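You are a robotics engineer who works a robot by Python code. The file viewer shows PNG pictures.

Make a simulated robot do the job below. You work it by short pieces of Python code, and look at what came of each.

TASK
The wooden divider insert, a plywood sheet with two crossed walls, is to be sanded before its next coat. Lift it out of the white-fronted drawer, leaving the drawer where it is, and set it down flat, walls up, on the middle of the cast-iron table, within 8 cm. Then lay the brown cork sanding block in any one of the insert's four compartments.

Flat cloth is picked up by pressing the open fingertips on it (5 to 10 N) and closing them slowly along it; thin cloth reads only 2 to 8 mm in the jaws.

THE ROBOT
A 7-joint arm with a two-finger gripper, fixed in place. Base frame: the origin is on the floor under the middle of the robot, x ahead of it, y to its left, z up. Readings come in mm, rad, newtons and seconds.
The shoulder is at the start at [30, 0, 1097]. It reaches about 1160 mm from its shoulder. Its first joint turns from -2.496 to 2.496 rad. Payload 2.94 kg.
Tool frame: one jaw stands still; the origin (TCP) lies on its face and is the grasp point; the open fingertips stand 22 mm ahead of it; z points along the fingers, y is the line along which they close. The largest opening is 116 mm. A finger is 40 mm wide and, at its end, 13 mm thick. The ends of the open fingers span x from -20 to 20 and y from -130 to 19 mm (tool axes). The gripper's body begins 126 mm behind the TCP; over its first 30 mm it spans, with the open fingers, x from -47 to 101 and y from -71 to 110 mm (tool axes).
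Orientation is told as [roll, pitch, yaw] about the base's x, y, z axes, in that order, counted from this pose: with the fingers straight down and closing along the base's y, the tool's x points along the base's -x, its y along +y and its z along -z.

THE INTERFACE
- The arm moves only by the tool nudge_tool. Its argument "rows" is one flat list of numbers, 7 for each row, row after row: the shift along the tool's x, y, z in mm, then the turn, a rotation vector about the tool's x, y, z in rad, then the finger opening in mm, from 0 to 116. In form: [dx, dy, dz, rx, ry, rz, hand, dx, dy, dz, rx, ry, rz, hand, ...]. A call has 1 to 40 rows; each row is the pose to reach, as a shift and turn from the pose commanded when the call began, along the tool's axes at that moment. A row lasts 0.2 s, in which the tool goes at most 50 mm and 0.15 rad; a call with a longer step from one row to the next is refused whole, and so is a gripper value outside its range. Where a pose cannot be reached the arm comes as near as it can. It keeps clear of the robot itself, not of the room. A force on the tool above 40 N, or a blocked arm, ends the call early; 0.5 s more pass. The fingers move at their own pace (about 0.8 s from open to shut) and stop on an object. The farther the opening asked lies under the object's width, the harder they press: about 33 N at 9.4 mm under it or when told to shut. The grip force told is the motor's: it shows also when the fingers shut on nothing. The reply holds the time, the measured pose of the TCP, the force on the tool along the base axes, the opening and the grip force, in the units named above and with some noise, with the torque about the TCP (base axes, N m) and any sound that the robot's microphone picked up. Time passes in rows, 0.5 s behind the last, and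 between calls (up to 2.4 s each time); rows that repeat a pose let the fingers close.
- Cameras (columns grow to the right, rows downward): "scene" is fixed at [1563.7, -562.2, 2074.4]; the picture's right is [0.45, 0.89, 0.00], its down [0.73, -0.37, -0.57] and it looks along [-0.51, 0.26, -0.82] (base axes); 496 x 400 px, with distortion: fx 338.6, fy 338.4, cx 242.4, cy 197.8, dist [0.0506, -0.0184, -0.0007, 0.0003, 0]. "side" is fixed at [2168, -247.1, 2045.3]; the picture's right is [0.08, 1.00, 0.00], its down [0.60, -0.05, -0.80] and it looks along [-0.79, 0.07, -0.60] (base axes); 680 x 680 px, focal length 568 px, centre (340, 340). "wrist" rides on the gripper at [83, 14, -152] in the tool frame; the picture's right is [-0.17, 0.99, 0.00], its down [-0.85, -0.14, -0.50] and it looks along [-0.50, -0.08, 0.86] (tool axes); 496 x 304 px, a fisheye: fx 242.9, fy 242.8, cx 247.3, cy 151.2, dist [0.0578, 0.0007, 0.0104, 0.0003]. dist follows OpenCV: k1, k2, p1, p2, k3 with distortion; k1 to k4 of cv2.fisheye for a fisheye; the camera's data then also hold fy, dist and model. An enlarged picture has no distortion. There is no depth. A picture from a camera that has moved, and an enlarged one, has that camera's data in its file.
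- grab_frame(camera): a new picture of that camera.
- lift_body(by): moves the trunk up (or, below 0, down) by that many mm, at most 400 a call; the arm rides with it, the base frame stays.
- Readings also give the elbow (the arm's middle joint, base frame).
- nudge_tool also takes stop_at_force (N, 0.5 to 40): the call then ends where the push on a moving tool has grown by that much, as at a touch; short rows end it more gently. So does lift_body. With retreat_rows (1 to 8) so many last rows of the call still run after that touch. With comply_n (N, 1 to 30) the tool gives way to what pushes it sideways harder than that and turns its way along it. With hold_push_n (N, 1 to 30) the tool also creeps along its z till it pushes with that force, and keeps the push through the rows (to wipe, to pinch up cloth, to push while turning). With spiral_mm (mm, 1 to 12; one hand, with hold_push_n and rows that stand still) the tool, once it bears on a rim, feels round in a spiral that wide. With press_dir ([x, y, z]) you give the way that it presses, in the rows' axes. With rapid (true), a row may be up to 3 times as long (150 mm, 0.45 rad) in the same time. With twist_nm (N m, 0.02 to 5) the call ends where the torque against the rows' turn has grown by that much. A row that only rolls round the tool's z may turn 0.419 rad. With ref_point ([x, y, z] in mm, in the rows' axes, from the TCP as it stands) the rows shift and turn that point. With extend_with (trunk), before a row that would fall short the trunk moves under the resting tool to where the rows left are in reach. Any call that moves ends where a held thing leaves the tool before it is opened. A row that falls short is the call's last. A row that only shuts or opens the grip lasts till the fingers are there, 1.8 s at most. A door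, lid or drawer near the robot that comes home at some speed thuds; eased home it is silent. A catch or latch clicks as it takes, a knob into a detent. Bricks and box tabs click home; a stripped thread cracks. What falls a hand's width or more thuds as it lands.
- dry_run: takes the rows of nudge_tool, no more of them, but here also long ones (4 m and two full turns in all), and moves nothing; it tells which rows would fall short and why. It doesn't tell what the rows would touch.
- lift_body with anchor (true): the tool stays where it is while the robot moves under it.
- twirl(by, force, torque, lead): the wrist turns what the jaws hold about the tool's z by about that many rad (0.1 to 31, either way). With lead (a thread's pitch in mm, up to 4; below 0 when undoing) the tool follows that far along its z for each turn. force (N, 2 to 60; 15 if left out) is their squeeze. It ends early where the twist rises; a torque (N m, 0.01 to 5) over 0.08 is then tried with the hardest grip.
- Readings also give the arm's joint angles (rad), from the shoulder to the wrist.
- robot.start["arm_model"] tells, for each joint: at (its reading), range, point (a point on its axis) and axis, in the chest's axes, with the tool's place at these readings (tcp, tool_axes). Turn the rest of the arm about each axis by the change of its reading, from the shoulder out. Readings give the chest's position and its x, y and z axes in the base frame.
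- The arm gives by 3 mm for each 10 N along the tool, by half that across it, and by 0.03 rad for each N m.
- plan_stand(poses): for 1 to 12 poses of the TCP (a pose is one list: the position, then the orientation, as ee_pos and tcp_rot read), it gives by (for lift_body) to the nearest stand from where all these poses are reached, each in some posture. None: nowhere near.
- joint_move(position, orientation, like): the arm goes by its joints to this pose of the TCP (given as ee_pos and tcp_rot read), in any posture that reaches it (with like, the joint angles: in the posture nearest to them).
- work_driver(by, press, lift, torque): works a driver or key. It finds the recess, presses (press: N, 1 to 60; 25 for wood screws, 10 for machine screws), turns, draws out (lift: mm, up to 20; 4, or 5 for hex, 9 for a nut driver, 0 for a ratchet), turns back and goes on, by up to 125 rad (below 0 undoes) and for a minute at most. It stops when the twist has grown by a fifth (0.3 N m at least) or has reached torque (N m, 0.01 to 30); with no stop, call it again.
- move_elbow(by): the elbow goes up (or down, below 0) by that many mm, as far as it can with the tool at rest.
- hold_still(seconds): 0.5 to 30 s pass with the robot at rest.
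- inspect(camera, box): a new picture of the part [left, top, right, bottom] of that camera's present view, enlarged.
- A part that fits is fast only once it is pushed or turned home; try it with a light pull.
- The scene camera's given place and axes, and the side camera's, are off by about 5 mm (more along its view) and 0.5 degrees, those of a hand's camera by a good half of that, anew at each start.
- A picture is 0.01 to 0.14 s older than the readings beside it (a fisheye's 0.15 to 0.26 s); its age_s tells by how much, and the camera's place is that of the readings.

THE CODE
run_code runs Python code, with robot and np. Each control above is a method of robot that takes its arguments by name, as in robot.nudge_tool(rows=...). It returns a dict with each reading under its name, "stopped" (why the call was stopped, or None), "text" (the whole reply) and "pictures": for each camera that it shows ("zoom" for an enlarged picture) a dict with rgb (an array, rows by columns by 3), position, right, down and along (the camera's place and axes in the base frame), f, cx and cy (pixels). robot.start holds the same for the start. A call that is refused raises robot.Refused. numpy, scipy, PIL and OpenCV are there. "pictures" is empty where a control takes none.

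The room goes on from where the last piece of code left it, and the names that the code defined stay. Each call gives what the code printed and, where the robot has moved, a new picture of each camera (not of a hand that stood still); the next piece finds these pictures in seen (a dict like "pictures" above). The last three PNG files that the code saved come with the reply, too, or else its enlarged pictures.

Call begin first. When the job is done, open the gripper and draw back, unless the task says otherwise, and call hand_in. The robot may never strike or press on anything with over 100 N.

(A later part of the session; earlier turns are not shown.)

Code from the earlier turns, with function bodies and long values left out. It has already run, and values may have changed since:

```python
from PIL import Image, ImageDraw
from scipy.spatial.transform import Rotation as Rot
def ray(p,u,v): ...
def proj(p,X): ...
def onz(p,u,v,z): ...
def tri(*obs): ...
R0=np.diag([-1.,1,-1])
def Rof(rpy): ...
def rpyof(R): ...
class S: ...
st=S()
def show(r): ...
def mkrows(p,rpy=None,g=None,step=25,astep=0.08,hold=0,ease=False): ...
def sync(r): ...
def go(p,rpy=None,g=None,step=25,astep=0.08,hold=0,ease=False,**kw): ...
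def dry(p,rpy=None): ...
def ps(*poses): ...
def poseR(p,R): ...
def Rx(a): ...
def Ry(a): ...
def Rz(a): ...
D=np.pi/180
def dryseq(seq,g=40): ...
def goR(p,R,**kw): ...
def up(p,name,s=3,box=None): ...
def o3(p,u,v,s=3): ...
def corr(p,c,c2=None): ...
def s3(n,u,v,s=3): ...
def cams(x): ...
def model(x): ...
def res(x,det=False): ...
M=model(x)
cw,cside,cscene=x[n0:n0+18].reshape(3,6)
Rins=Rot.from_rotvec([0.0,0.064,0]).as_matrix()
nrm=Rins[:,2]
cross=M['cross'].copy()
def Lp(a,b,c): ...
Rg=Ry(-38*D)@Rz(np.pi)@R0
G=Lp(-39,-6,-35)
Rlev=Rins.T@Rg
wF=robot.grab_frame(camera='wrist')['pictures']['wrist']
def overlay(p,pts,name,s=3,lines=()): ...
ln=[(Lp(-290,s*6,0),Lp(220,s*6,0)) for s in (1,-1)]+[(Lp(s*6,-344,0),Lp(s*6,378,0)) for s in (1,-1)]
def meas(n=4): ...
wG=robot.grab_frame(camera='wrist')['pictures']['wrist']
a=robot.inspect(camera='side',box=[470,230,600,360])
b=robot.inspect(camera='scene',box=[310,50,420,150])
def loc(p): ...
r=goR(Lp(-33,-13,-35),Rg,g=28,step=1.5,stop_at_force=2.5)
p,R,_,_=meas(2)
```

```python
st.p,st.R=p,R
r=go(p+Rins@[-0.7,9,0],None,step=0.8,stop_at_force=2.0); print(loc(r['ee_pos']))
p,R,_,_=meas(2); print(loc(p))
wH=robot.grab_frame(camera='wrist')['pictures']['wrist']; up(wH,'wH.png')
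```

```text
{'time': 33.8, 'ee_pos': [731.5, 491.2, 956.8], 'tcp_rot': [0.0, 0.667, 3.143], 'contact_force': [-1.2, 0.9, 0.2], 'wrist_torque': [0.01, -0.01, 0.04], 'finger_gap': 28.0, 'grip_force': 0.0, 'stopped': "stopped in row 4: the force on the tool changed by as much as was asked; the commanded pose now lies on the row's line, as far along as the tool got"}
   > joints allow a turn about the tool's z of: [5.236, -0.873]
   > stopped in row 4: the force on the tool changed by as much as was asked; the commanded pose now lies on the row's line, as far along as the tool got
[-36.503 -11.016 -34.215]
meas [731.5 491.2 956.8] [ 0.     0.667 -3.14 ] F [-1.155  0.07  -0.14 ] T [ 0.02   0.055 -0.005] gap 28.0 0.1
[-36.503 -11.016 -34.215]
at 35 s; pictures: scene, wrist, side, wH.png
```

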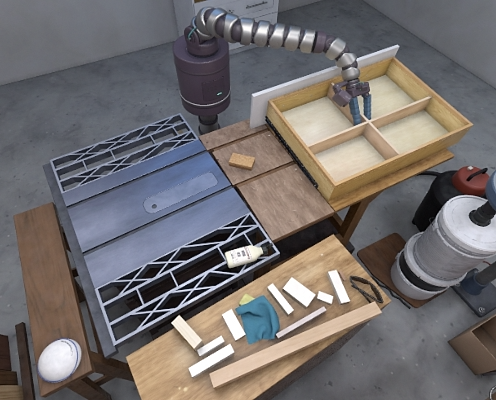

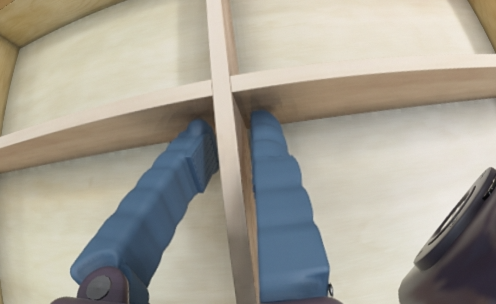

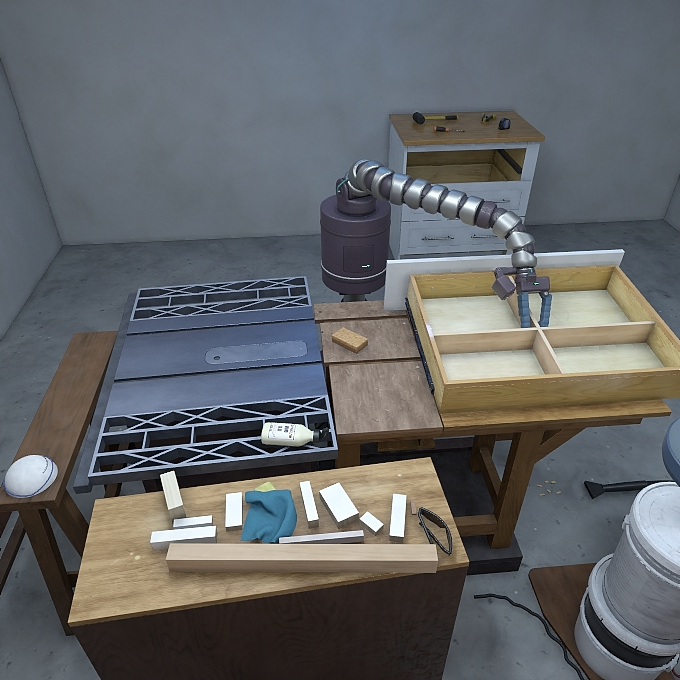

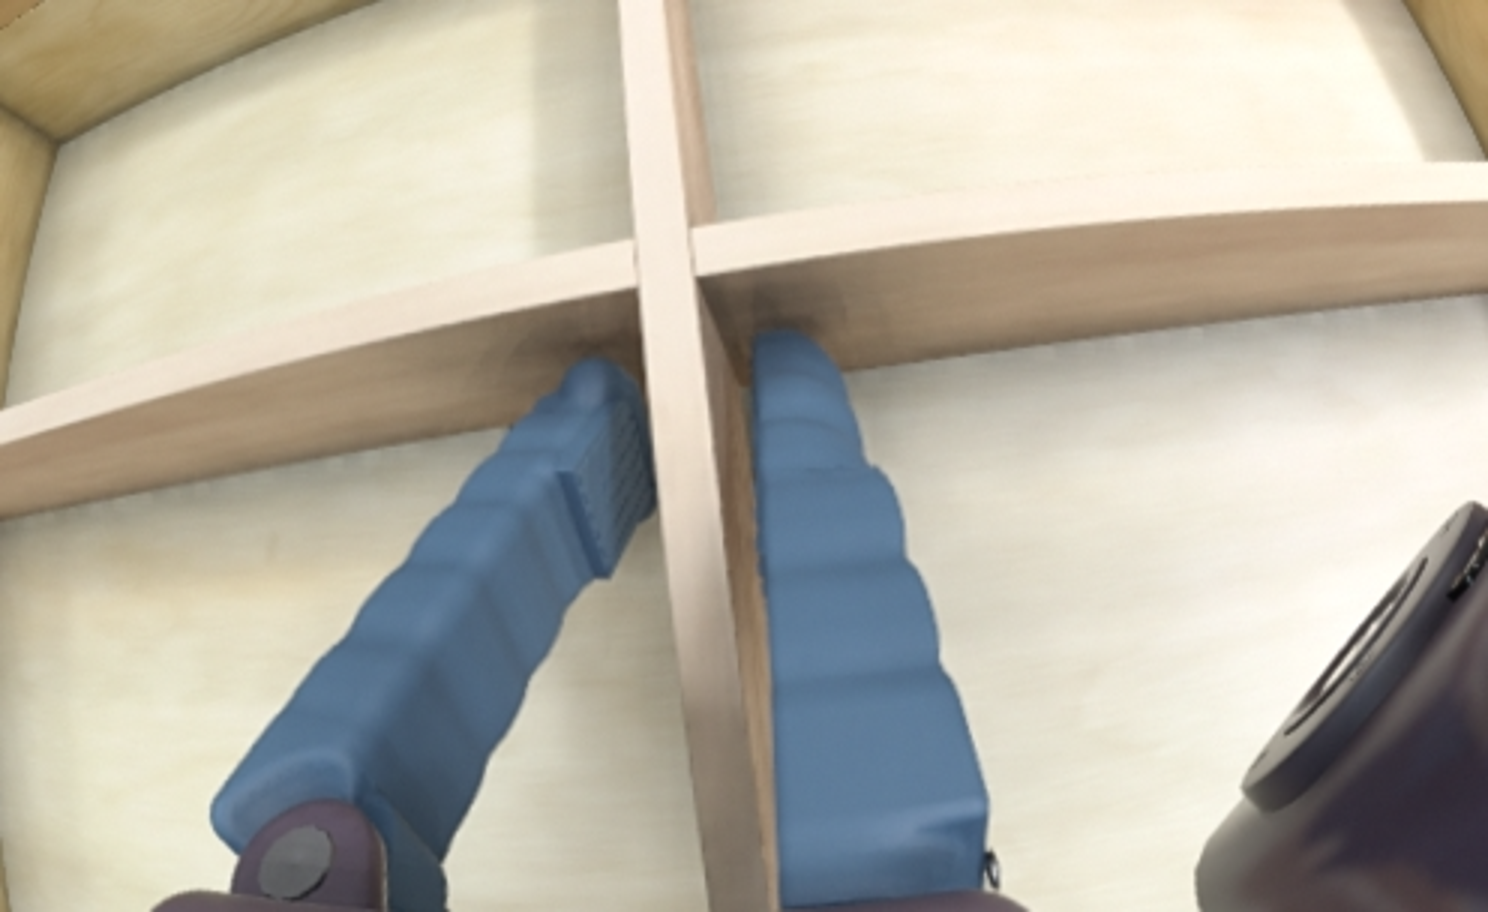

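```python
st.p,st.R=p,R
r=go(p+Rins@[-1.5,0,0],None,hold=2)
r=go(st.p+[0,8,0],None,step=0.8,stop_at_force=2.5); print(loc(r['ee_pos']))
p,R,_,_=meas(2); print(loc(p))
```

```text
{'time': 35.5, 'ee_pos': [730.8, 490.6, 955.0], 'tcp_rot': [0.0, 0.667, 3.141], 'contact_force': [-0.4, 0.4, 0.0], 'wrist_torque': [0.01, 0.0, 0.01], 'finger_gap': 28.0, 'grip_force': 0.1, 'stopped': None}
   > mean force: [0.05, -0.09, 0.08]
   > joints allow a turn about the tool's z of: [5.236, -0.873]
{'time': 38.2, 'ee_pos': [730.0, 497.8, 955.9], 'tcp_rot': [0.002, 0.668, -3.142], 'contact_force': [-0.6, -0.3, -1.3], 'wrist_torque': [-0.04, 0.02, -0.01], 'finger_gap': 28.0, 'grip_force': 0.1, 'stopped': "stopped in row 10: the force on the tool changed by as much as was asked; the commanded pose now lies on the row's line, as far along as the tool got"}
   > joints allow a turn about the tool's z of: [5.236, -0.873]
   > stopped in row 10: the force on the tool changed by as much as was asked; the commanded pose now lies on the row's line, as far along as the tool got
[-37.943  -4.416 -35.209]
meas [729.95 497.85 956.4 ] [ 0.     0.665 -3.141] F [ 0.15  -0.37   0.115] T [0.    0.015 0.015] gap 28.0 0.0
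[-38.025  -4.366 -34.713]
at 39 s; pictures: scene, wrist, side
```

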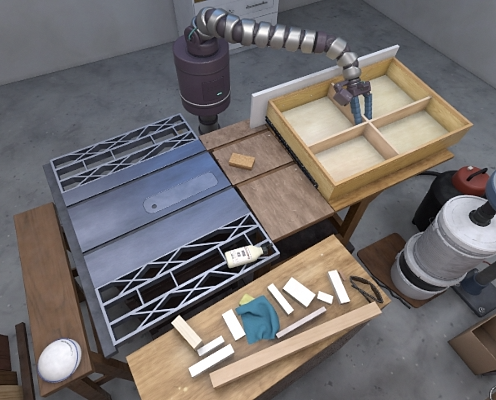

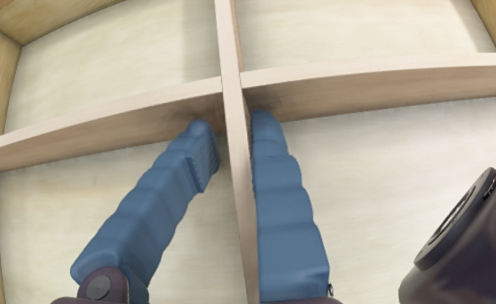

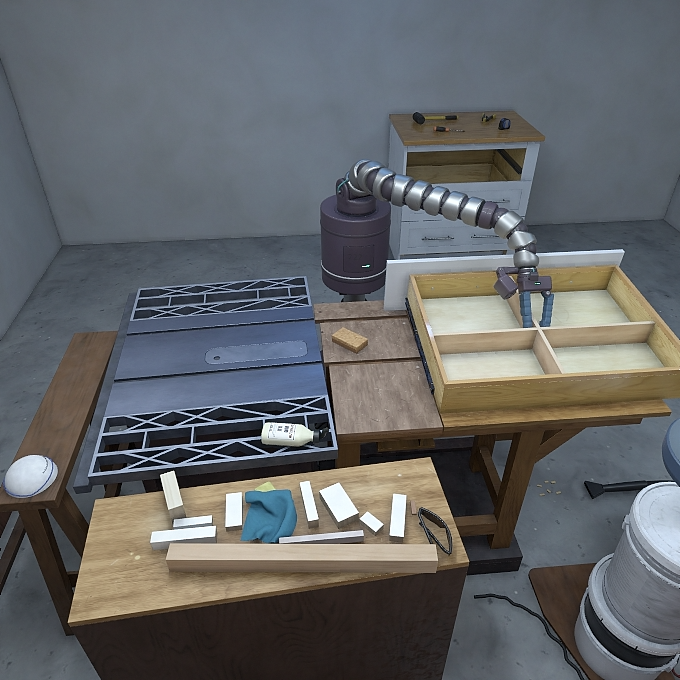

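```python
st.p,st.R=p,R
ref_side=robot.inspect(camera='side',box=[380,230,680,450])['pictures']['zoom']
r=go(st.p+[0.7,0,0],None,g=16,hold=2)
r=go(st.p,None,g=0,hold=5)
p,R,_,_=meas(2); print(loc(p))
wI=robot.grab_frame(camera='wrist')['pictures']['wrist']; up(wI,'wI.png')
a=robot.inspect(camera='side',box=[490,260,590,360]);Image.fromarray(a['pictures']['zoom']['rgb']).save('a.png')
```

```text
{'time': 40.2, 'ee_pos': [730.9, 497.8, 955.8], 'tcp_rot': [0.003, 0.664, -3.141], 'contact_force': [0.6, -0.3, -1.2], 'wrist_torque': [0.01, 0.01, -0.01], 'finger_gap': 16.1, 'grip_force': 0.0, 'stopped': None}
   > mean force: [-0.24, 0.12, 0.27]
   > joints allow a turn about the tool's z of: [5.236, -0.873]
{'time': 41.8, 'ee_pos': [731.0, 497.5, 955.7], 'tcp_rot': [0.001, 0.664, -3.141], 'contact_force': [-0.4, -2.1, -0.5], 'wrist_torque': [-0.48, 0.34, -0.07], 'finger_gap': 11.7, 'grip_force': 33.0, 'stopped': None}
   > mean force: [0.04, -0.7, 0.16]
   > joints allow a turn about the tool's z of: [5.236, -0.873]
meas [731.2  497.8  955.95] [ 0.     0.662 -3.141] F [ 0.155 -1.195  0.695] T [-0.21 -0.07  0.14] gap 11.7 32.7
[-36.748  -4.416 -35.082]
at 43 s; pictures: scene, wrist, side, wI.png, a.png
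```

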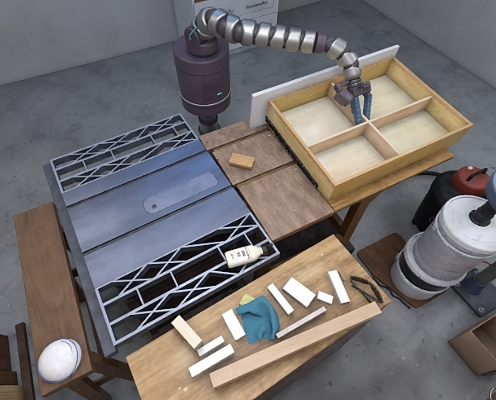

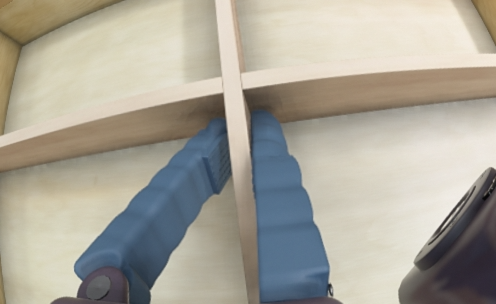

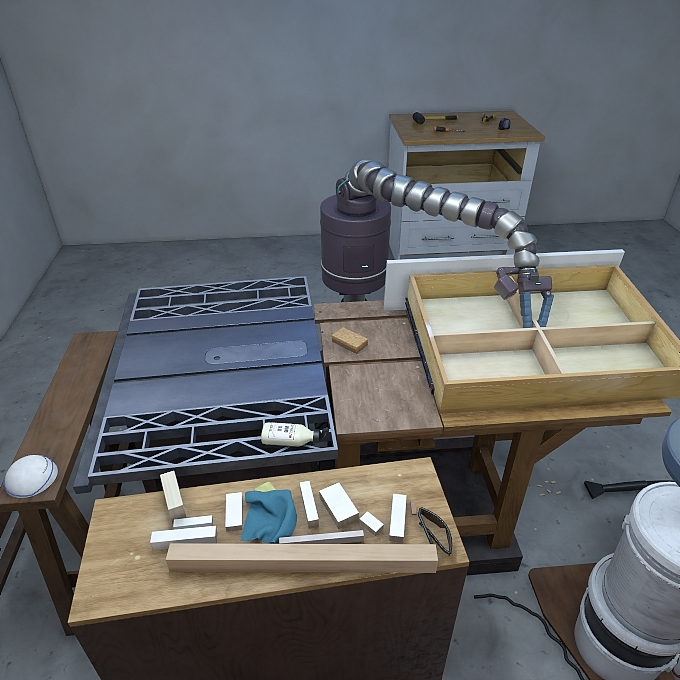

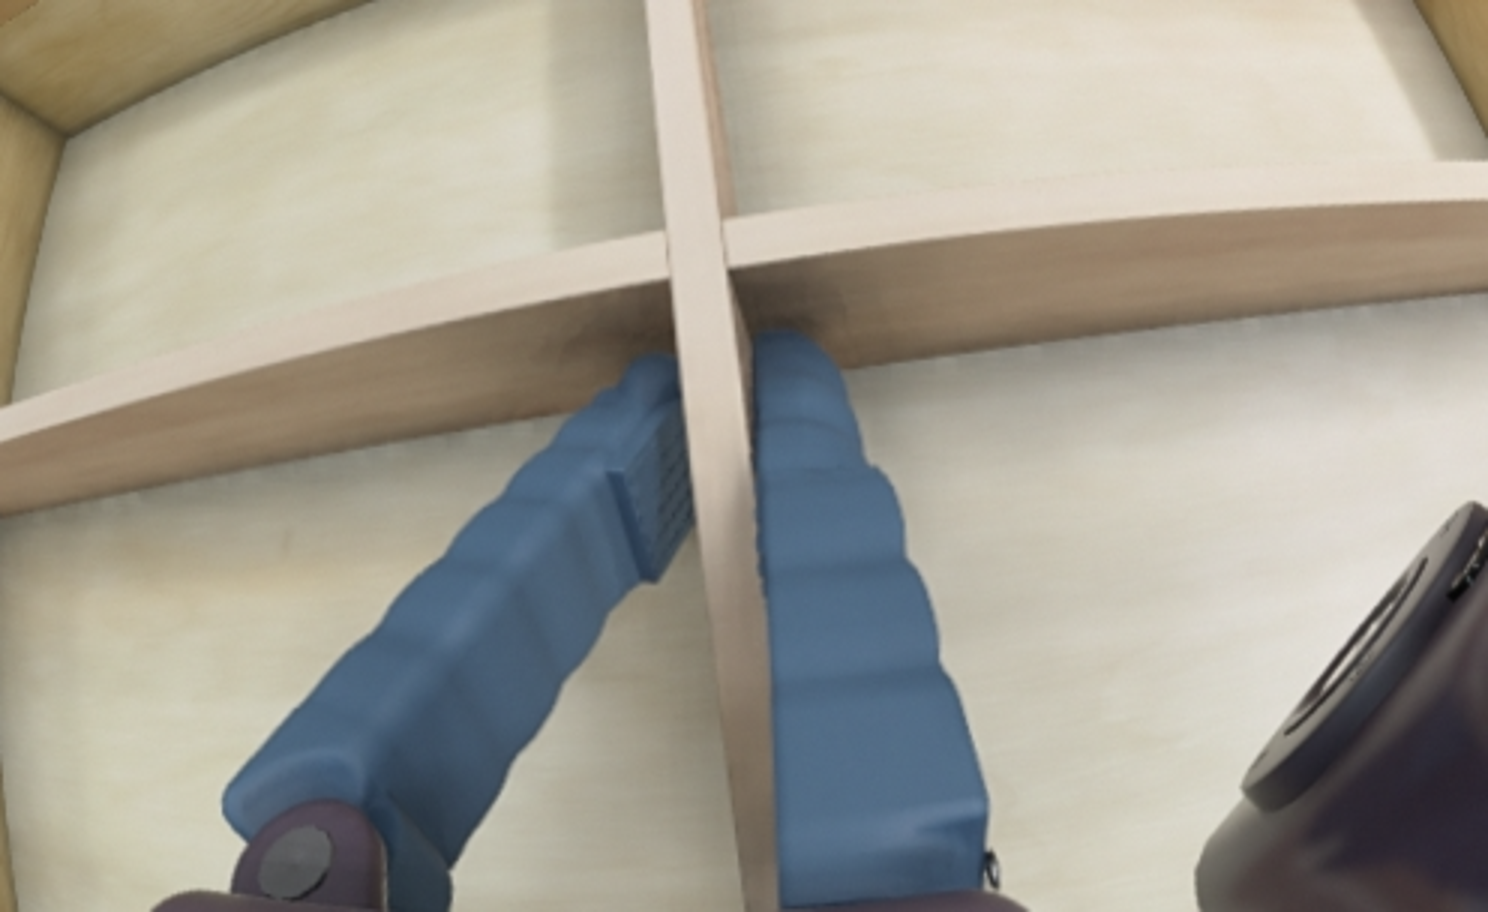

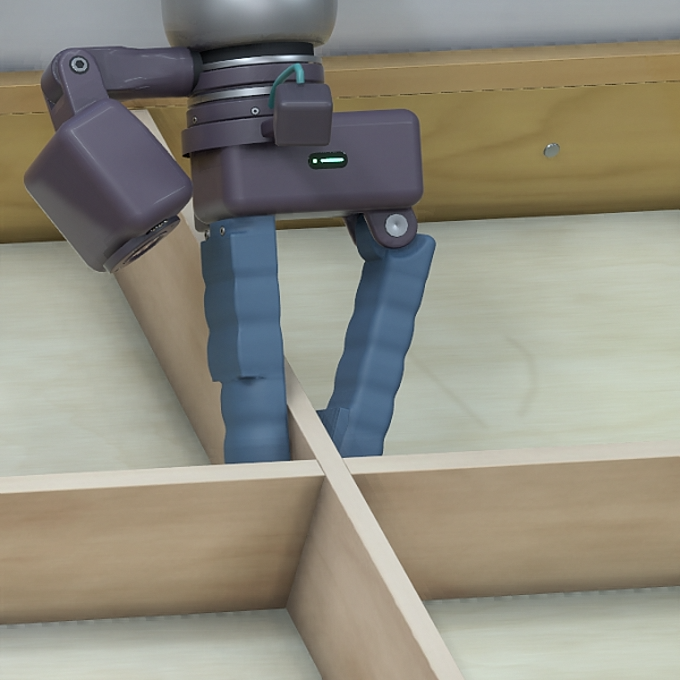

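```python
st.p,st.R=p,R; Pg=p.copy(); Rgrip=R.copy()
for h in (4,8,15):
    r=go(Pg+nrm*h,None,step=1.5,hold=3)
    if r['stopped']: break
p,R,F,T=meas(3); print(loc(p))
wJ=robot.grab_frame(camera='wrist')['pictures']['wrist']; up(wJ,'wJ.png')
a=robot.inspect(camera='side',box=[380,230,680,450]);Image.fromarray(a['pictures']['zoom']['rgb']).save('a.png')
```

```text
{'time': 44.1, 'ee_pos': [733.3, 497.9, 955.6], 'tcp_rot': [0.001, 0.662, -3.142], 'contact_force': [-0.9, -3.8, -8.1], 'wrist_torque': [-0.33, 0.23, -0.12], 'finger_gap': 11.7, 'grip_force': 33.5, 'stopped': None}
   > mean force: [-1.92, -2.17, -8.84]
   > joints allow a turn about the tool's z of: [5.236, -0.873]
{'time': 45.4, 'ee_pos': [732.5, 498.7, 958.0], 'tcp_rot': [0.006, 0.658, -3.136], 'contact_force': [-4.7, 0.3, -16.8], 'wrist_torque': [0.35, -0.05, 0.22], 'finger_gap': 11.7, 'grip_force': 33.4, 'stopped': None}
   > mean force: [-2.54, 0.44, -16.66]
   > joints allow a turn about the tool's z of: [5.236, -0.873]
{'time': 47.2, 'ee_pos': [731.8, 497.9, 965.5], 'tcp_rot': [0.018, 0.659, -3.129], 'contact_force': [-1.8, 0.5, -18.0], 'wrist_torque': [-0.34, 0.14, -0.08], 'finger_gap': 11.7, 'grip_force': 33.2, 'stopped': None}
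   > mean force: [-2.5, -0.02, -17.19]
   > joints allow a turn about the tool's z of: [5.236, -0.873]
meas [731.9   497.867 965.967] [ 0.017  0.659 -3.13 ] F [ -2.237  -0.24  -17.393] T [-0.377  0.16  -0.073] gap 11.7 33.3
[-36.691  -4.349 -25.041]
at 49 s; pictures: scene, wrist, side, wJ.png, a.png
```

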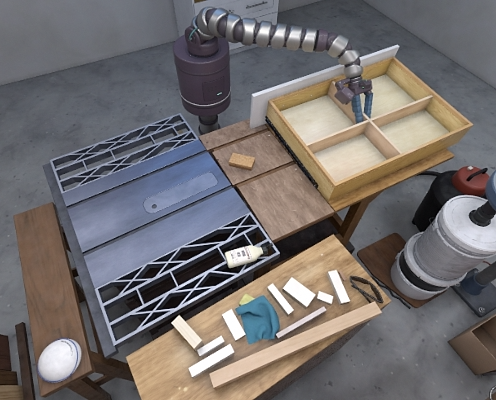

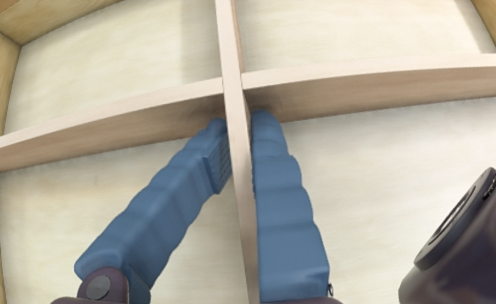

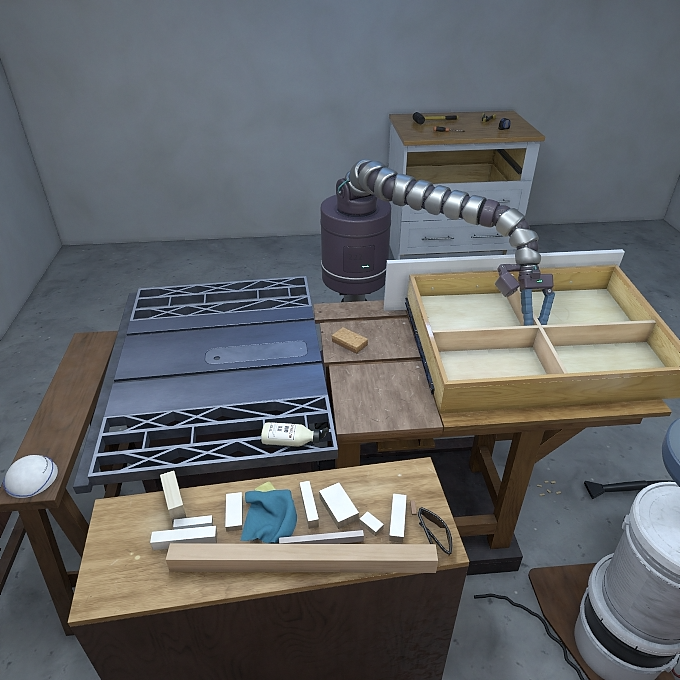

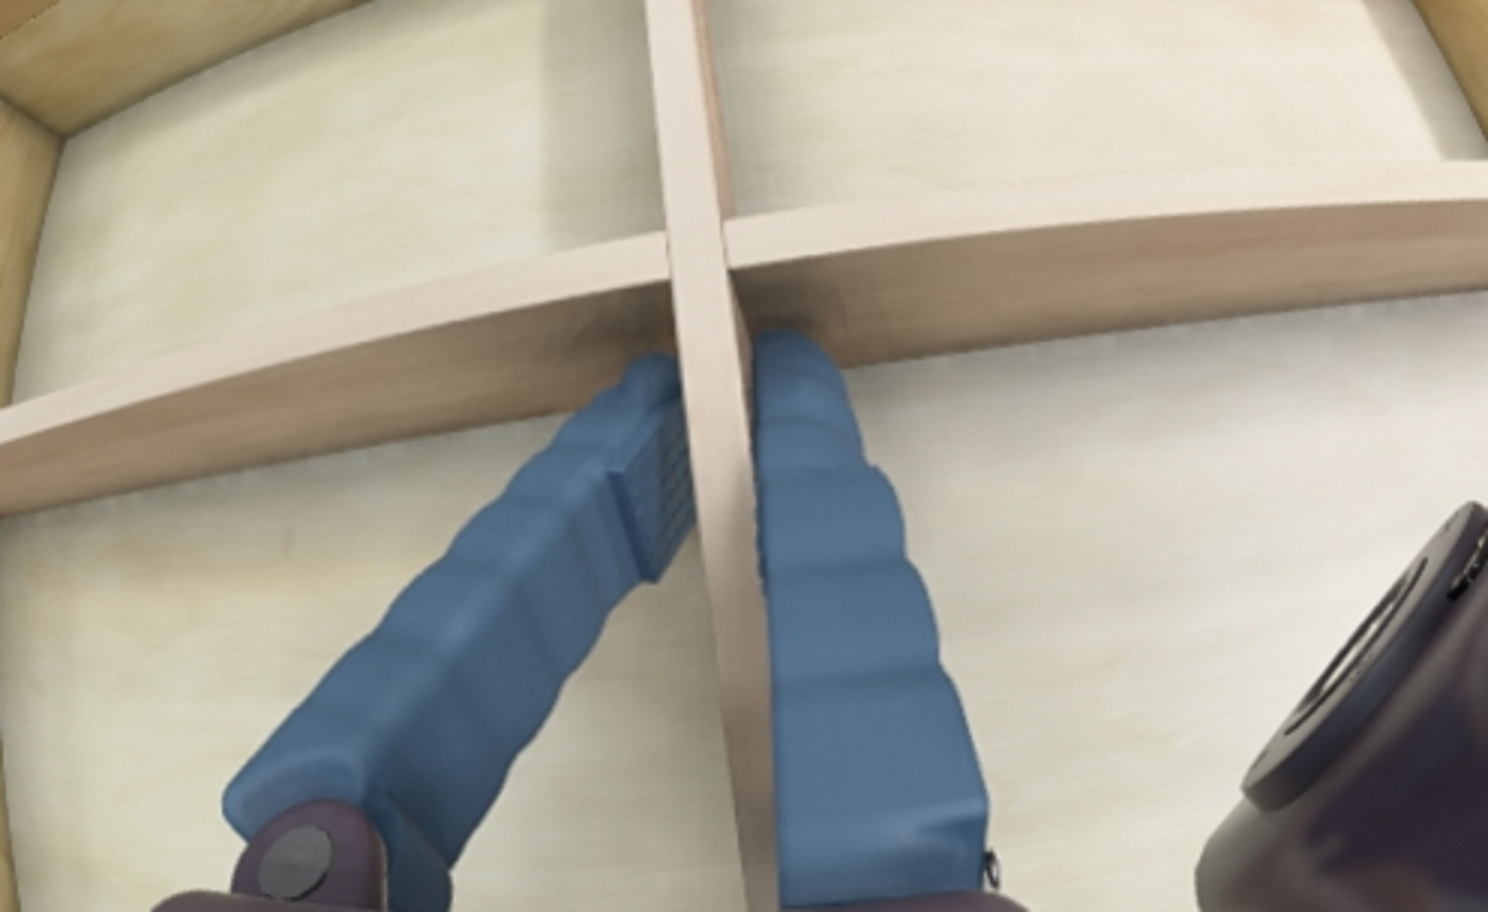

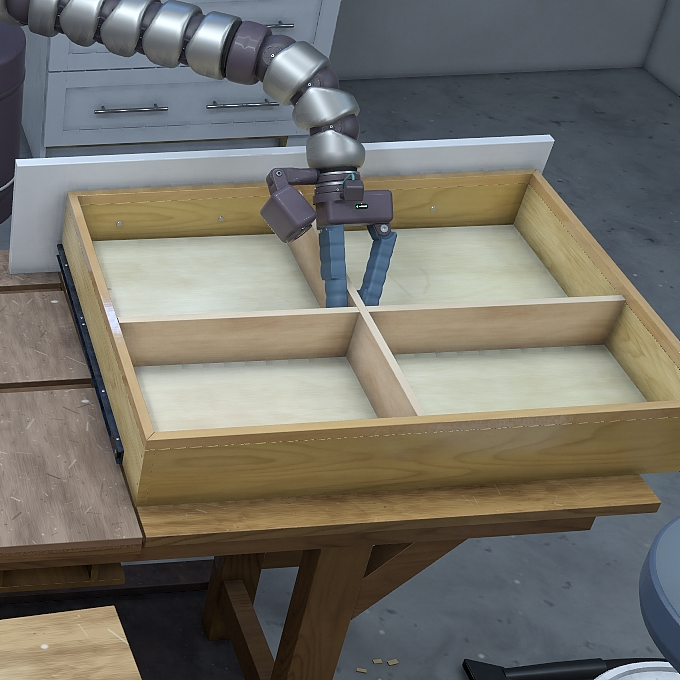

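```python
Rc=Rx(0.011)@Rgrip
r=goR(Pg+nrm*20+[-1.2,0,0],Rc,step=1.5,hold=4)
for h in (35,50):
    r=go(Pg+nrm*h+[-1.2,0,0],None,step=2.5,hold=3,stop_at_force=7)
    if r['stopped']: break
p,R,F,T=meas(2); print(loc(p), Rot.from_matrix(R@Rgrip.T).as_rotvec())
a=robot.inspect(camera='side',box=[380,230,680,450]);Image.fromarray(a['pictures']['zoom']['rgb']).save('a.png')
```

```text
{'time': 50.6, 'ee_pos': [732.6, 497.3, 972.5], 'tcp_rot': [0.005, 0.662, -3.138], 'contact_force': [0.1, -0.2, -16.6], 'wrist_torque': [-0.42, 0.09, 0.05], 'finger_gap': 11.7, 'grip_force': 33.1, 'stopped': None}
   > mean force: [-0.98, -0.04, -16.88]
   > joints allow a turn about the tool's z of: [5.236, -0.873]
{'time': 52.8, 'ee_pos': [730.9, 497.6, 989.8], 'tcp_rot': [-0.009, 0.658, 3.135], 'contact_force': [2.3, 0.6, -17.2], 'wrist_torque': [-0.42, 0.28, -0.19], 'finger_gap': 11.7, 'grip_force': 32.4, 'stopped': None}
   > mean force: [0.87, 0.57, -17.24]
   > joints allow a turn about the tool's z of: [5.236, -0.873]
{'time': 55.1, 'ee_pos': [734.1, 496.7, 1004.1], 'tcp_rot': [-0.017, 0.672, 3.13], 'contact_force': [0.3, 1.2, -18.3], 'wrist_torque': [-0.28, -0.36, -0.01], 'finger_gap': 11.7, 'grip_force': 33.3, 'stopped': None}
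   > mean force: [-0.02, 0.66, -17.41]
   > joints allow a turn about the tool's z of: [5.411, -0.873]
meas [ 734.1  497.2 1005.2] [-0.012  0.662  3.131] F [  0.025   0.725 -17.24 ] T [-0.33   0.145  0.005] gap 11.7 32.8
[-37.004  -5.016  14.253] [ 0.01  -0.001 -0.003]
at 56 s; pictures: scene, wrist, side, a.png
```

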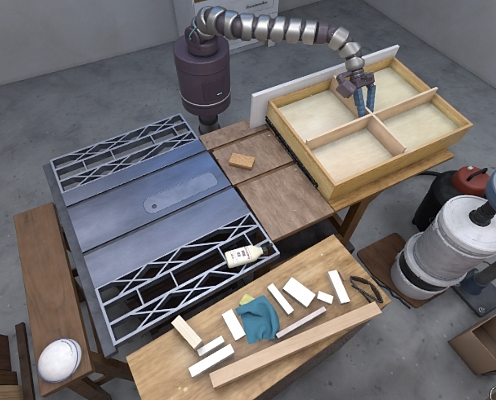

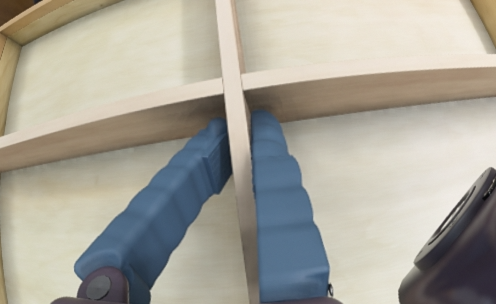

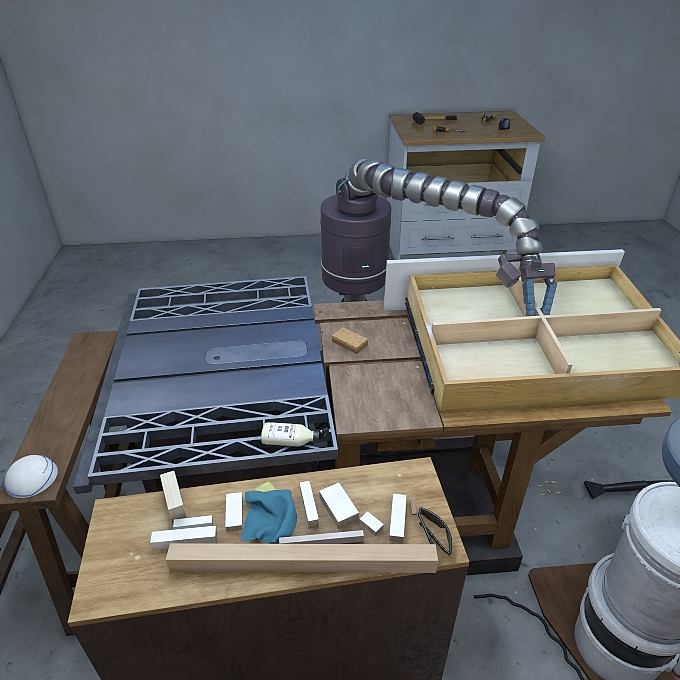

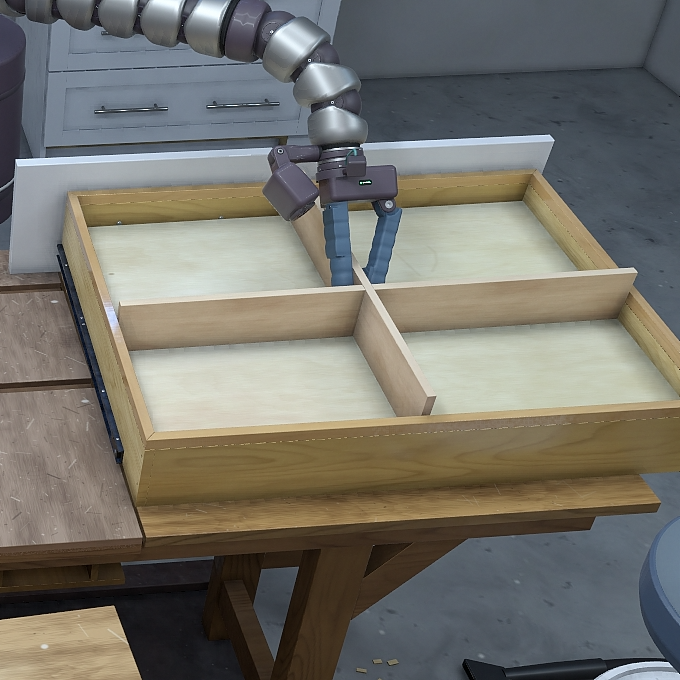

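```python
t=dryseq([(Pg+nrm*h+[-1.2,0,0],Rgrip) for h in (70,90,110,125)],g=0); print(t)
if t.startswith('every'):
    for h in (75,100,125):
        r=goR(Pg+nrm*h+[-1.2,0,0],Rx(0.004)@Rgrip,step=3,hold=3,stop_at_force=7)
        if r['stopped']: break
    p,R,F,T=meas(2); print(loc(p), Rot.from_matrix(R@Rgrip.T).as_rotvec()); print(r['text'])
a=robot.inspect(camera='side',box=[380,200,680,450]);Image.fromarray(a['pictures']['zoom']['rgb']).save('a.png')
```

```text
every row is in reach
{'time': 59.2, 'ee_pos': [735.7, 498.2, 1029.9], 'tcp_rot': [-0.009, 0.665, 3.137], 'contact_force': [-1.6, -0.2, -15.5], 'wrist_torque': [-0.45, 0.29, -0.06], 'finger_gap': 11.7, 'grip_force': 32.9, 'stopped': None}
   > mean force: [-0.54, 0.29, -16.86]
   > joints allow a turn about the tool's z of: [5.411, -0.873]
{'time': 62.4, 'ee_pos': [737.7, 496.7, 1053.9], 'tcp_rot': [-0.008, 0.659, 3.135], 'contact_force': [0.2, 0.1, -17.5], 'wrist_torque': [-0.37, 0.03, -0.04], 'finger_gap': 11.7, 'grip_force': 32.7, 'stopped': None}
   > mean force: [-0.2, 0.01, -17.37]
   > joints allow a turn about the tool's z of: [5.411, -0.698]
{'time': 65.5, 'ee_pos': [737.1, 495.0, 1079.0], 'tcp_rot': [-0.006, 0.652, 3.134], 'contact_force': [-0.4, -1.5, -17.6], 'wrist_torque': [-0.34, 0.27, -0.01], 'finger_gap': 11.7, 'grip_force': 33.1, 'stopped': None}
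   > mean force: [-0.09, -0.14, -16.82]
   > joints allow a turn about the tool's z of: [5.411, -0.698]
meas [ 738.6  498.1 1079.6] [-0.009  0.668  3.138] F [  0.25    0.36  -17.045] T [-0.37  -0.025 -0.025] gap 11.7 32.7
[-37.272  -4.116  88.788] [ 0.007 -0.007  0.001]
time: 65.5
ee_pos: [737.1, 495.0, 1079.0]
tcp_rot: [-0.006, 0.652, 3.134]
contact_force: [-0.4, -1.5, -17.6]
mean force: [-0.09, -0.14, -16.82]
wrist_torque: [-0.34, 0.27, -0.01]
finger_gap: 11.7
grip_force: 33.1
joint angles: [-0.511, 0.497, -0.185, -0.052, -0.466, 0.473, -2.278]
elbow: [391.6, 329.5, 1301.9]
joints allow a turn about the tool's z of: [5.411, -0.698]
trunk travel left (down, up): [-247.0, 243.0]
chest position: [3.7, 4.5, 1153.4]
chest axes: [[1.0, -0.0001, -0.0033], [0.0001, 1.0, -0.003], [0.0033, 0.003, 1.0]]
at 66 s; pictures: scene, wrist, side, a.png
```

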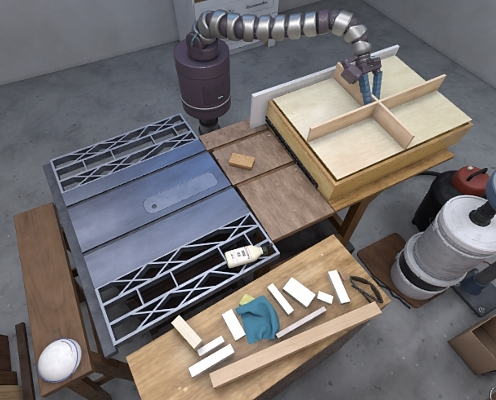

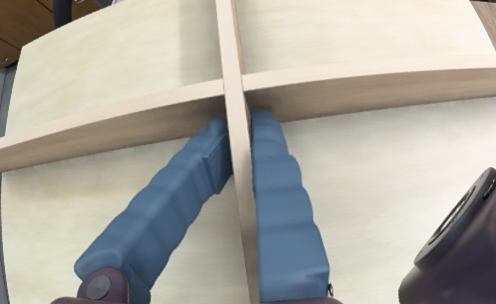

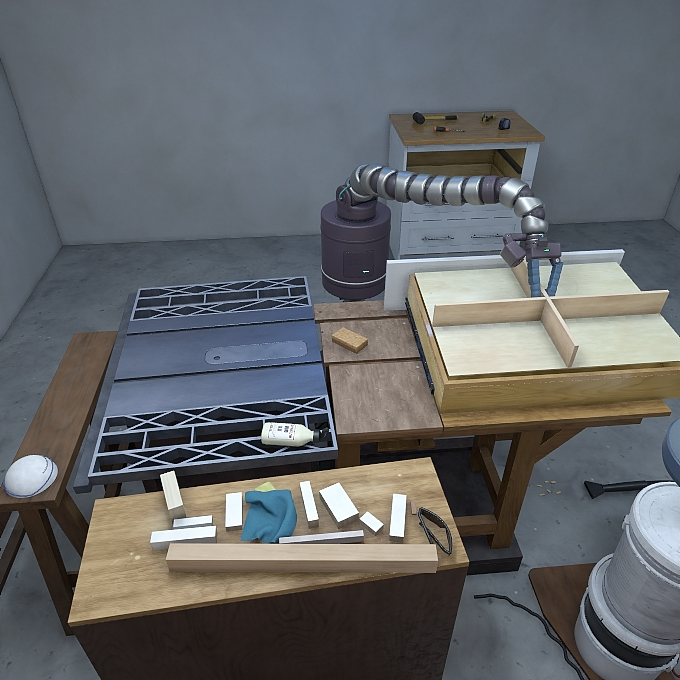

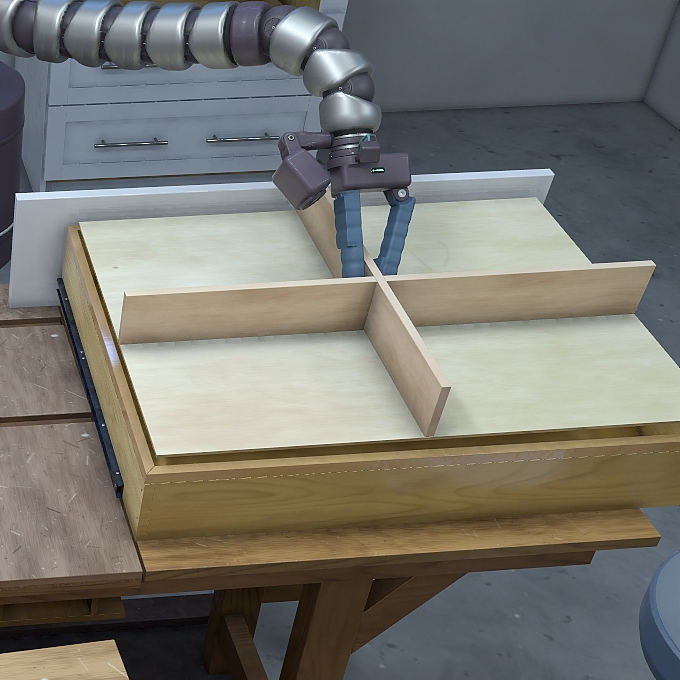

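```python
r=robot.lift_body(by=100,stop_at_force=10); show(r)
p,R,F,T=meas(3); st.p,st.R=p,R
# insert in the tool frame, as gripped
cen0=np.array([728.4,519.4,912.6])
cen_t=Rgrip.T@(cen0-Pg); Rins_t=Rgrip.T@Rins
print('centre rel TCP (level)',Rins.T@(cen0-Pg))
Rlev=Rins.T@Rgrip
Tc=np.array([667,-519,877.])
Rpl=Rz(0.054)@Rlev
Ppl=Tc+[0,0,6]-Rpl@cen_t; print(Ppl)
z=p[2]
print(dryseq([([738,480,z],Rlev),([738,250,z],Rlev),([738,0,z],Rlev),([710,-250,z],Rpl),([Ppl[0],Ppl[1],z],Rpl),([Ppl[0],Ppl[1],z-100],Rpl),(Ppl+[0,0,60],Rpl),(Ppl-[0,0,20],Rpl)],g=0))
```

```text
{'time': 71.1, 'ee_pos': [739.0, 498.7, 1094.8], 'tcp_rot': [-0.005, 0.664, 3.137], 'contact_force': [0.7, 1.8, -18.9], 'wrist_torque': [-0.6, -0.22, 0.0], 'finger_gap': 11.7, 'grip_force': 32.9, 'stopped': None}
   > out of reach, approached as far as the arm can: row 1
meas [ 737.367  495.633 1094.167] [-0.007  0.66   3.134] F [ -0.267   0.18  -17.263] T [-0.387  0.133  0.013] gap 11.7 32.3
centre rel TCP (level) [ -0.022  21.6   -43.44 ]
[ 668.188 -540.567  926.44 ]
would fall short: row 4, 5, 6, 7, 8 (row 4: joint 3, 7 at its end (1 is at the shoulder); short by 95.0 mm and 0.035 rad; another posture of the arm reaches the last pose; with extend_with the robot looks for a place from which the rows are in reach)
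at 73 s; pictures: scene, wrist, side
```

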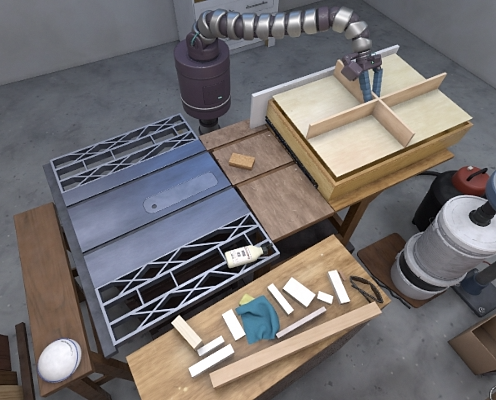

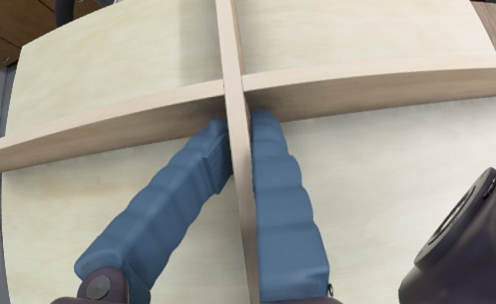

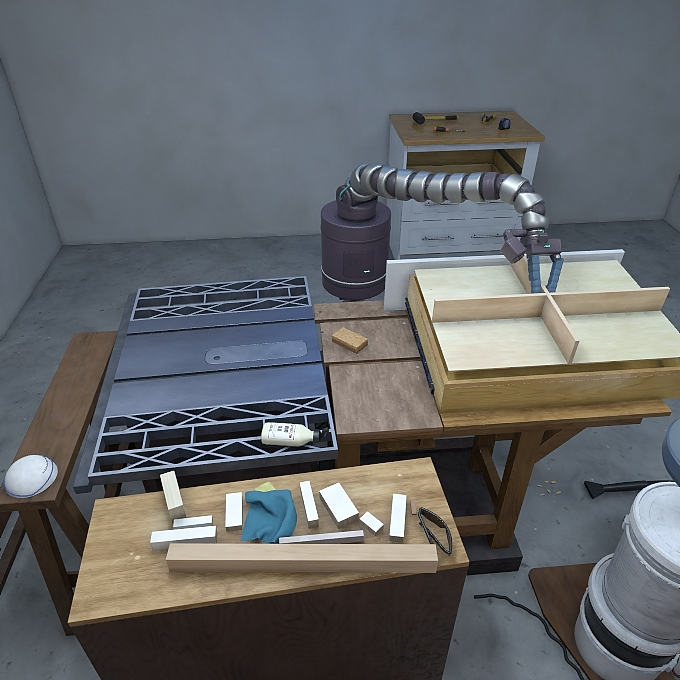

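```python
print(r['text']); print(robot.hold_still(seconds=0.5)['text'])
print(dryseq([([738,496,z+h],Rgrip) for h in (20,40,60,80)],g=0))
print(dryseq([([738,496,z+h],Rlev) for h in (20,40,60,80)],g=0))
```

```text
time: 71.1
ee_pos: [739.0, 498.7, 1094.8]
tcp_rot: [-0.005, 0.664, 3.137]
contact_force: [0.7, 1.8, -18.9]
wrist_torque: [-0.6, -0.22, 0.0]
finger_gap: 11.7
grip_force: 32.9
joint angles: [-0.552, 0.494, -0.161, -0.056, -0.468, 0.476, -2.302]
elbow: [387.4, 331.4, 1310.1]
out of reach, approached as far as the arm can: row 1
trunk travel left (down, up): [-247.0, 243.0]
chest position: [3.7, 4.7, 1152.9]
chest axes: [[1.0, -0.0001, -0.0033], [0.0001, 1.0, -0.0031], [0.0033, 0.0031, 1.0]]
time: 73.2
ee_pos: [737.9, 495.2, 1093.4]
tcp_rot: [-0.003, 0.67, 3.14]
contact_force: [-1.7, -0.9, -15.5]
mean force: [0.27, 0.52, -17.17]
wrist_torque: [-0.35, 0.55, -0.14]
finger_gap: 11.7
grip_force: 32.6
joint angles: [-0.511, 0.485, -0.187, -0.04, -0.469, 0.468, -2.272]
elbow: [388.9, 327.6, 1315.6]
trunk travel left (down, up): [-247.0, 243.0]
chest position: [3.6, 4.7, 1152.9]
chest axes: [[1.0, 0.0001, -0.0032], [-0.0001, 1.0, -0.0032], [0.0032, 0.0032, 1.0]]
would fall short: row 2, 3, 4 (row 2: the arm can't take that pose from this posture; short by 21.0 mm and 0.0 rad; the last pose is in reach with the trunk moved by 100.0 mm; with extend_with the robot looks for a place from which the rows are in reach)
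every row is in reach
at 73 s; pictures: scene, wrist, side
```

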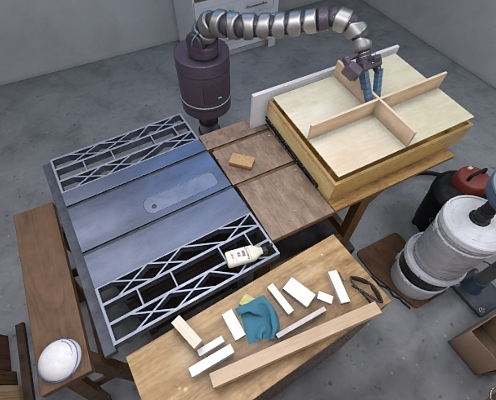

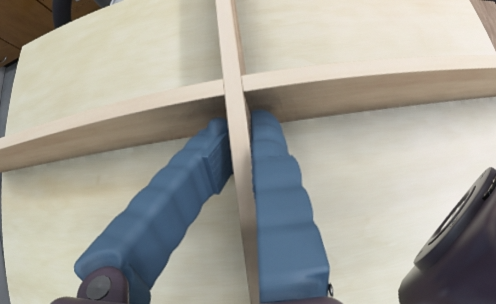

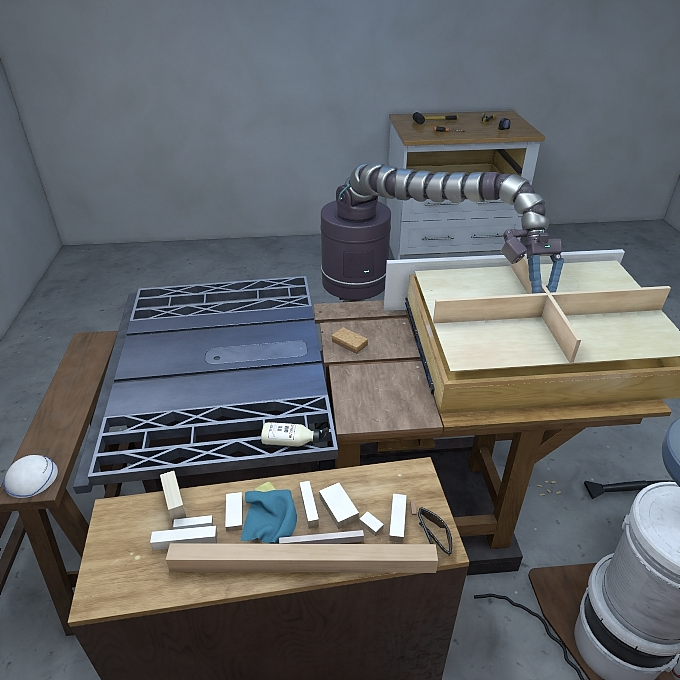

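```python
r=goR([738,496,z+50],Rlev,step=4,hold=3,stop_at_force=10); print(r['text'])
p,R,F,T=meas(3)
print(Rot.from_matrix(R@Rins_t).as_rotvec())
```

```text
{'time': 77.1, 'ee_pos': [739.6, 494.8, 1143.3], 'tcp_rot': [0.009, 0.73, 3.14], 'contact_force': [4.0, 2.1, -18.5], 'wrist_torque': [-0.53, -0.19, -0.37], 'finger_gap': 11.7, 'grip_force': 32.8, 'stopped': None}
   > mean force: [0.08, -0.54, -16.69]
   > joints allow a turn about the tool's z of: [5.411, -0.524]
time: 77.1
ee_pos: [739.6, 494.8, 1143.3]
tcp_rot: [0.009, 0.73, 3.14]
contact_force: [4.0, 2.1, -18.5]
mean force: [0.08, -0.54, -16.69]
wrist_torque: [-0.53, -0.19, -0.37]
finger_gap: 11.7
grip_force: 32.8
joint angles: [-0.654, 0.454, -0.101, -0.026, -0.504, 0.464, -2.309]
elbow: [369.6, 337.9, 1343.3]
joints allow a turn about the tool's z of: [5.411, -0.524]
trunk travel left (down, up): [-237.0, 253.0]
chest position: [2.7, 3.3, 1142.5]
chest axes: [[1.0, -0.0001, -0.0034], [0.0001, 1.0, -0.003], [0.0034, 0.003, 1.0]]
meas [ 738.033  494.867 1143.3  ] [ 0.005  0.723 -3.135] F [ -0.05   -0.027 -17.267] T [-0.48   0.123 -0.083] gap 11.7 32.6
[-0.004  0.002  0.003]
at 79 s; pictures: scene, wrist, side
```

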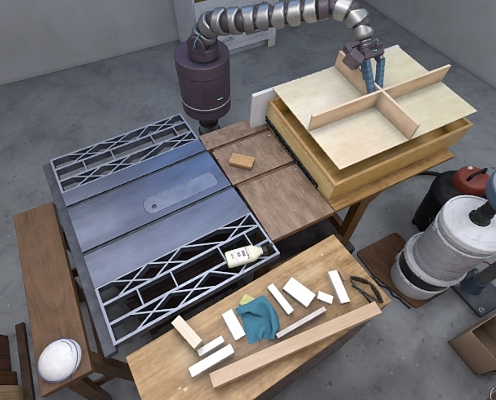

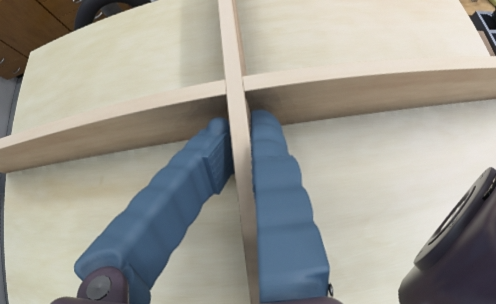

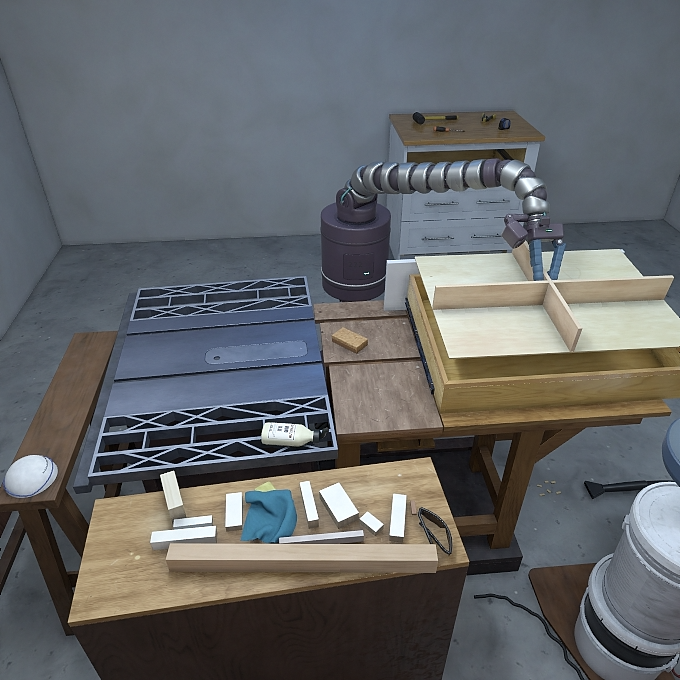

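```python
st.p,st.R=p,R
z=1143
def path(yawf,zs,xs=738):
    seq=[]
    for y in np.linspace(496,Ppl[1],14)[1:]:
        s=(496-y)/(496-Ppl[1])
        x_=xs+(Ppl[0]-xs)*max(0,(s-0.6)/0.4)
        seq.append(([x_,y,zs],Rz(yawf(s))@Rlev))
    Rp=seq[-1][1]
    seq+=[([Ppl[0],Ppl[1],h],Rp) for h in (1080,1020,960,926,905)]
    return seq
for zs in (1143,1080,1020):
    for yw in (0.054,0,-0.1):
        print(zs,yw,dryseq(path(lambda s:yw*s,zs),g=0))
```

```text
1143 0.054 would fall short: row 8, 9, 10, 11, 12, 13, 14, 15, 16, 17, 18 (row 8: joint 7 at its end (1 is at the shoulder); short by 22.0 mm and 0.0 rad; another posture of the arm reaches the last pose; with extend_with the robot looks for a place from which the rows are in reach)
1143 0 would fall short: row 9, 10, 11, 12, 13, 14, 15, 16, 17, 18 (row 9: joint 3, 7 at its end (1 is at the shoulder); short by 81.0 mm and 0.0 rad; another posture of the arm reaches the last pose; with extend_with the robot looks for a place from which the rows are in reach)
1143 -0.1 would fall short: row 9, 10, 11, 12, 13, 14, 15, 16, 17, 18 (row 9: joint 3, 7 at its end (1 is at the shoulder); short by 40.0 mm and 0.0 rad; another posture of the arm reaches the last pose; with extend_with the robot looks for a place from which the rows are in reach)
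1080 0.054 would fall short: row 9, 10, 11, 12, 13, 14, 15, 16, 17, 18 (row 9: joint 3, 7 at its end (1 is at the shoulder); short by 80.0 mm and 0.017 rad; another posture of the arm reaches the last pose; with extend_with the robot looks for a place from which the rows are in reach)
1080 0 would fall short: row 9, 10, 11, 12, 13, 14, 15, 16, 17, 18 (row 9: joint 3, 7 at its end (1 is at the shoulder); short by 61.0 mm and 0.0 rad; another posture of the arm reaches the last pose; with extend_with the robot looks for a place from which the rows are in reach)
1080 -0.1 would fall short: row 9, 10, 11, 12, 13, 14, 15, 16, 17, 18 (row 9: joint 3, 7 at its end (1 is at the shoulder); short by 11.0 mm and 0.017 rad; another posture of the arm reaches the last pose; with extend_with the robot looks for a place from which the rows are in reach)
1020 0.054 every row is in reach
1020 0 every row is in reach
1020 -0.1 every row is in reach
at 79 s; pictures: scene, wrist, side
```

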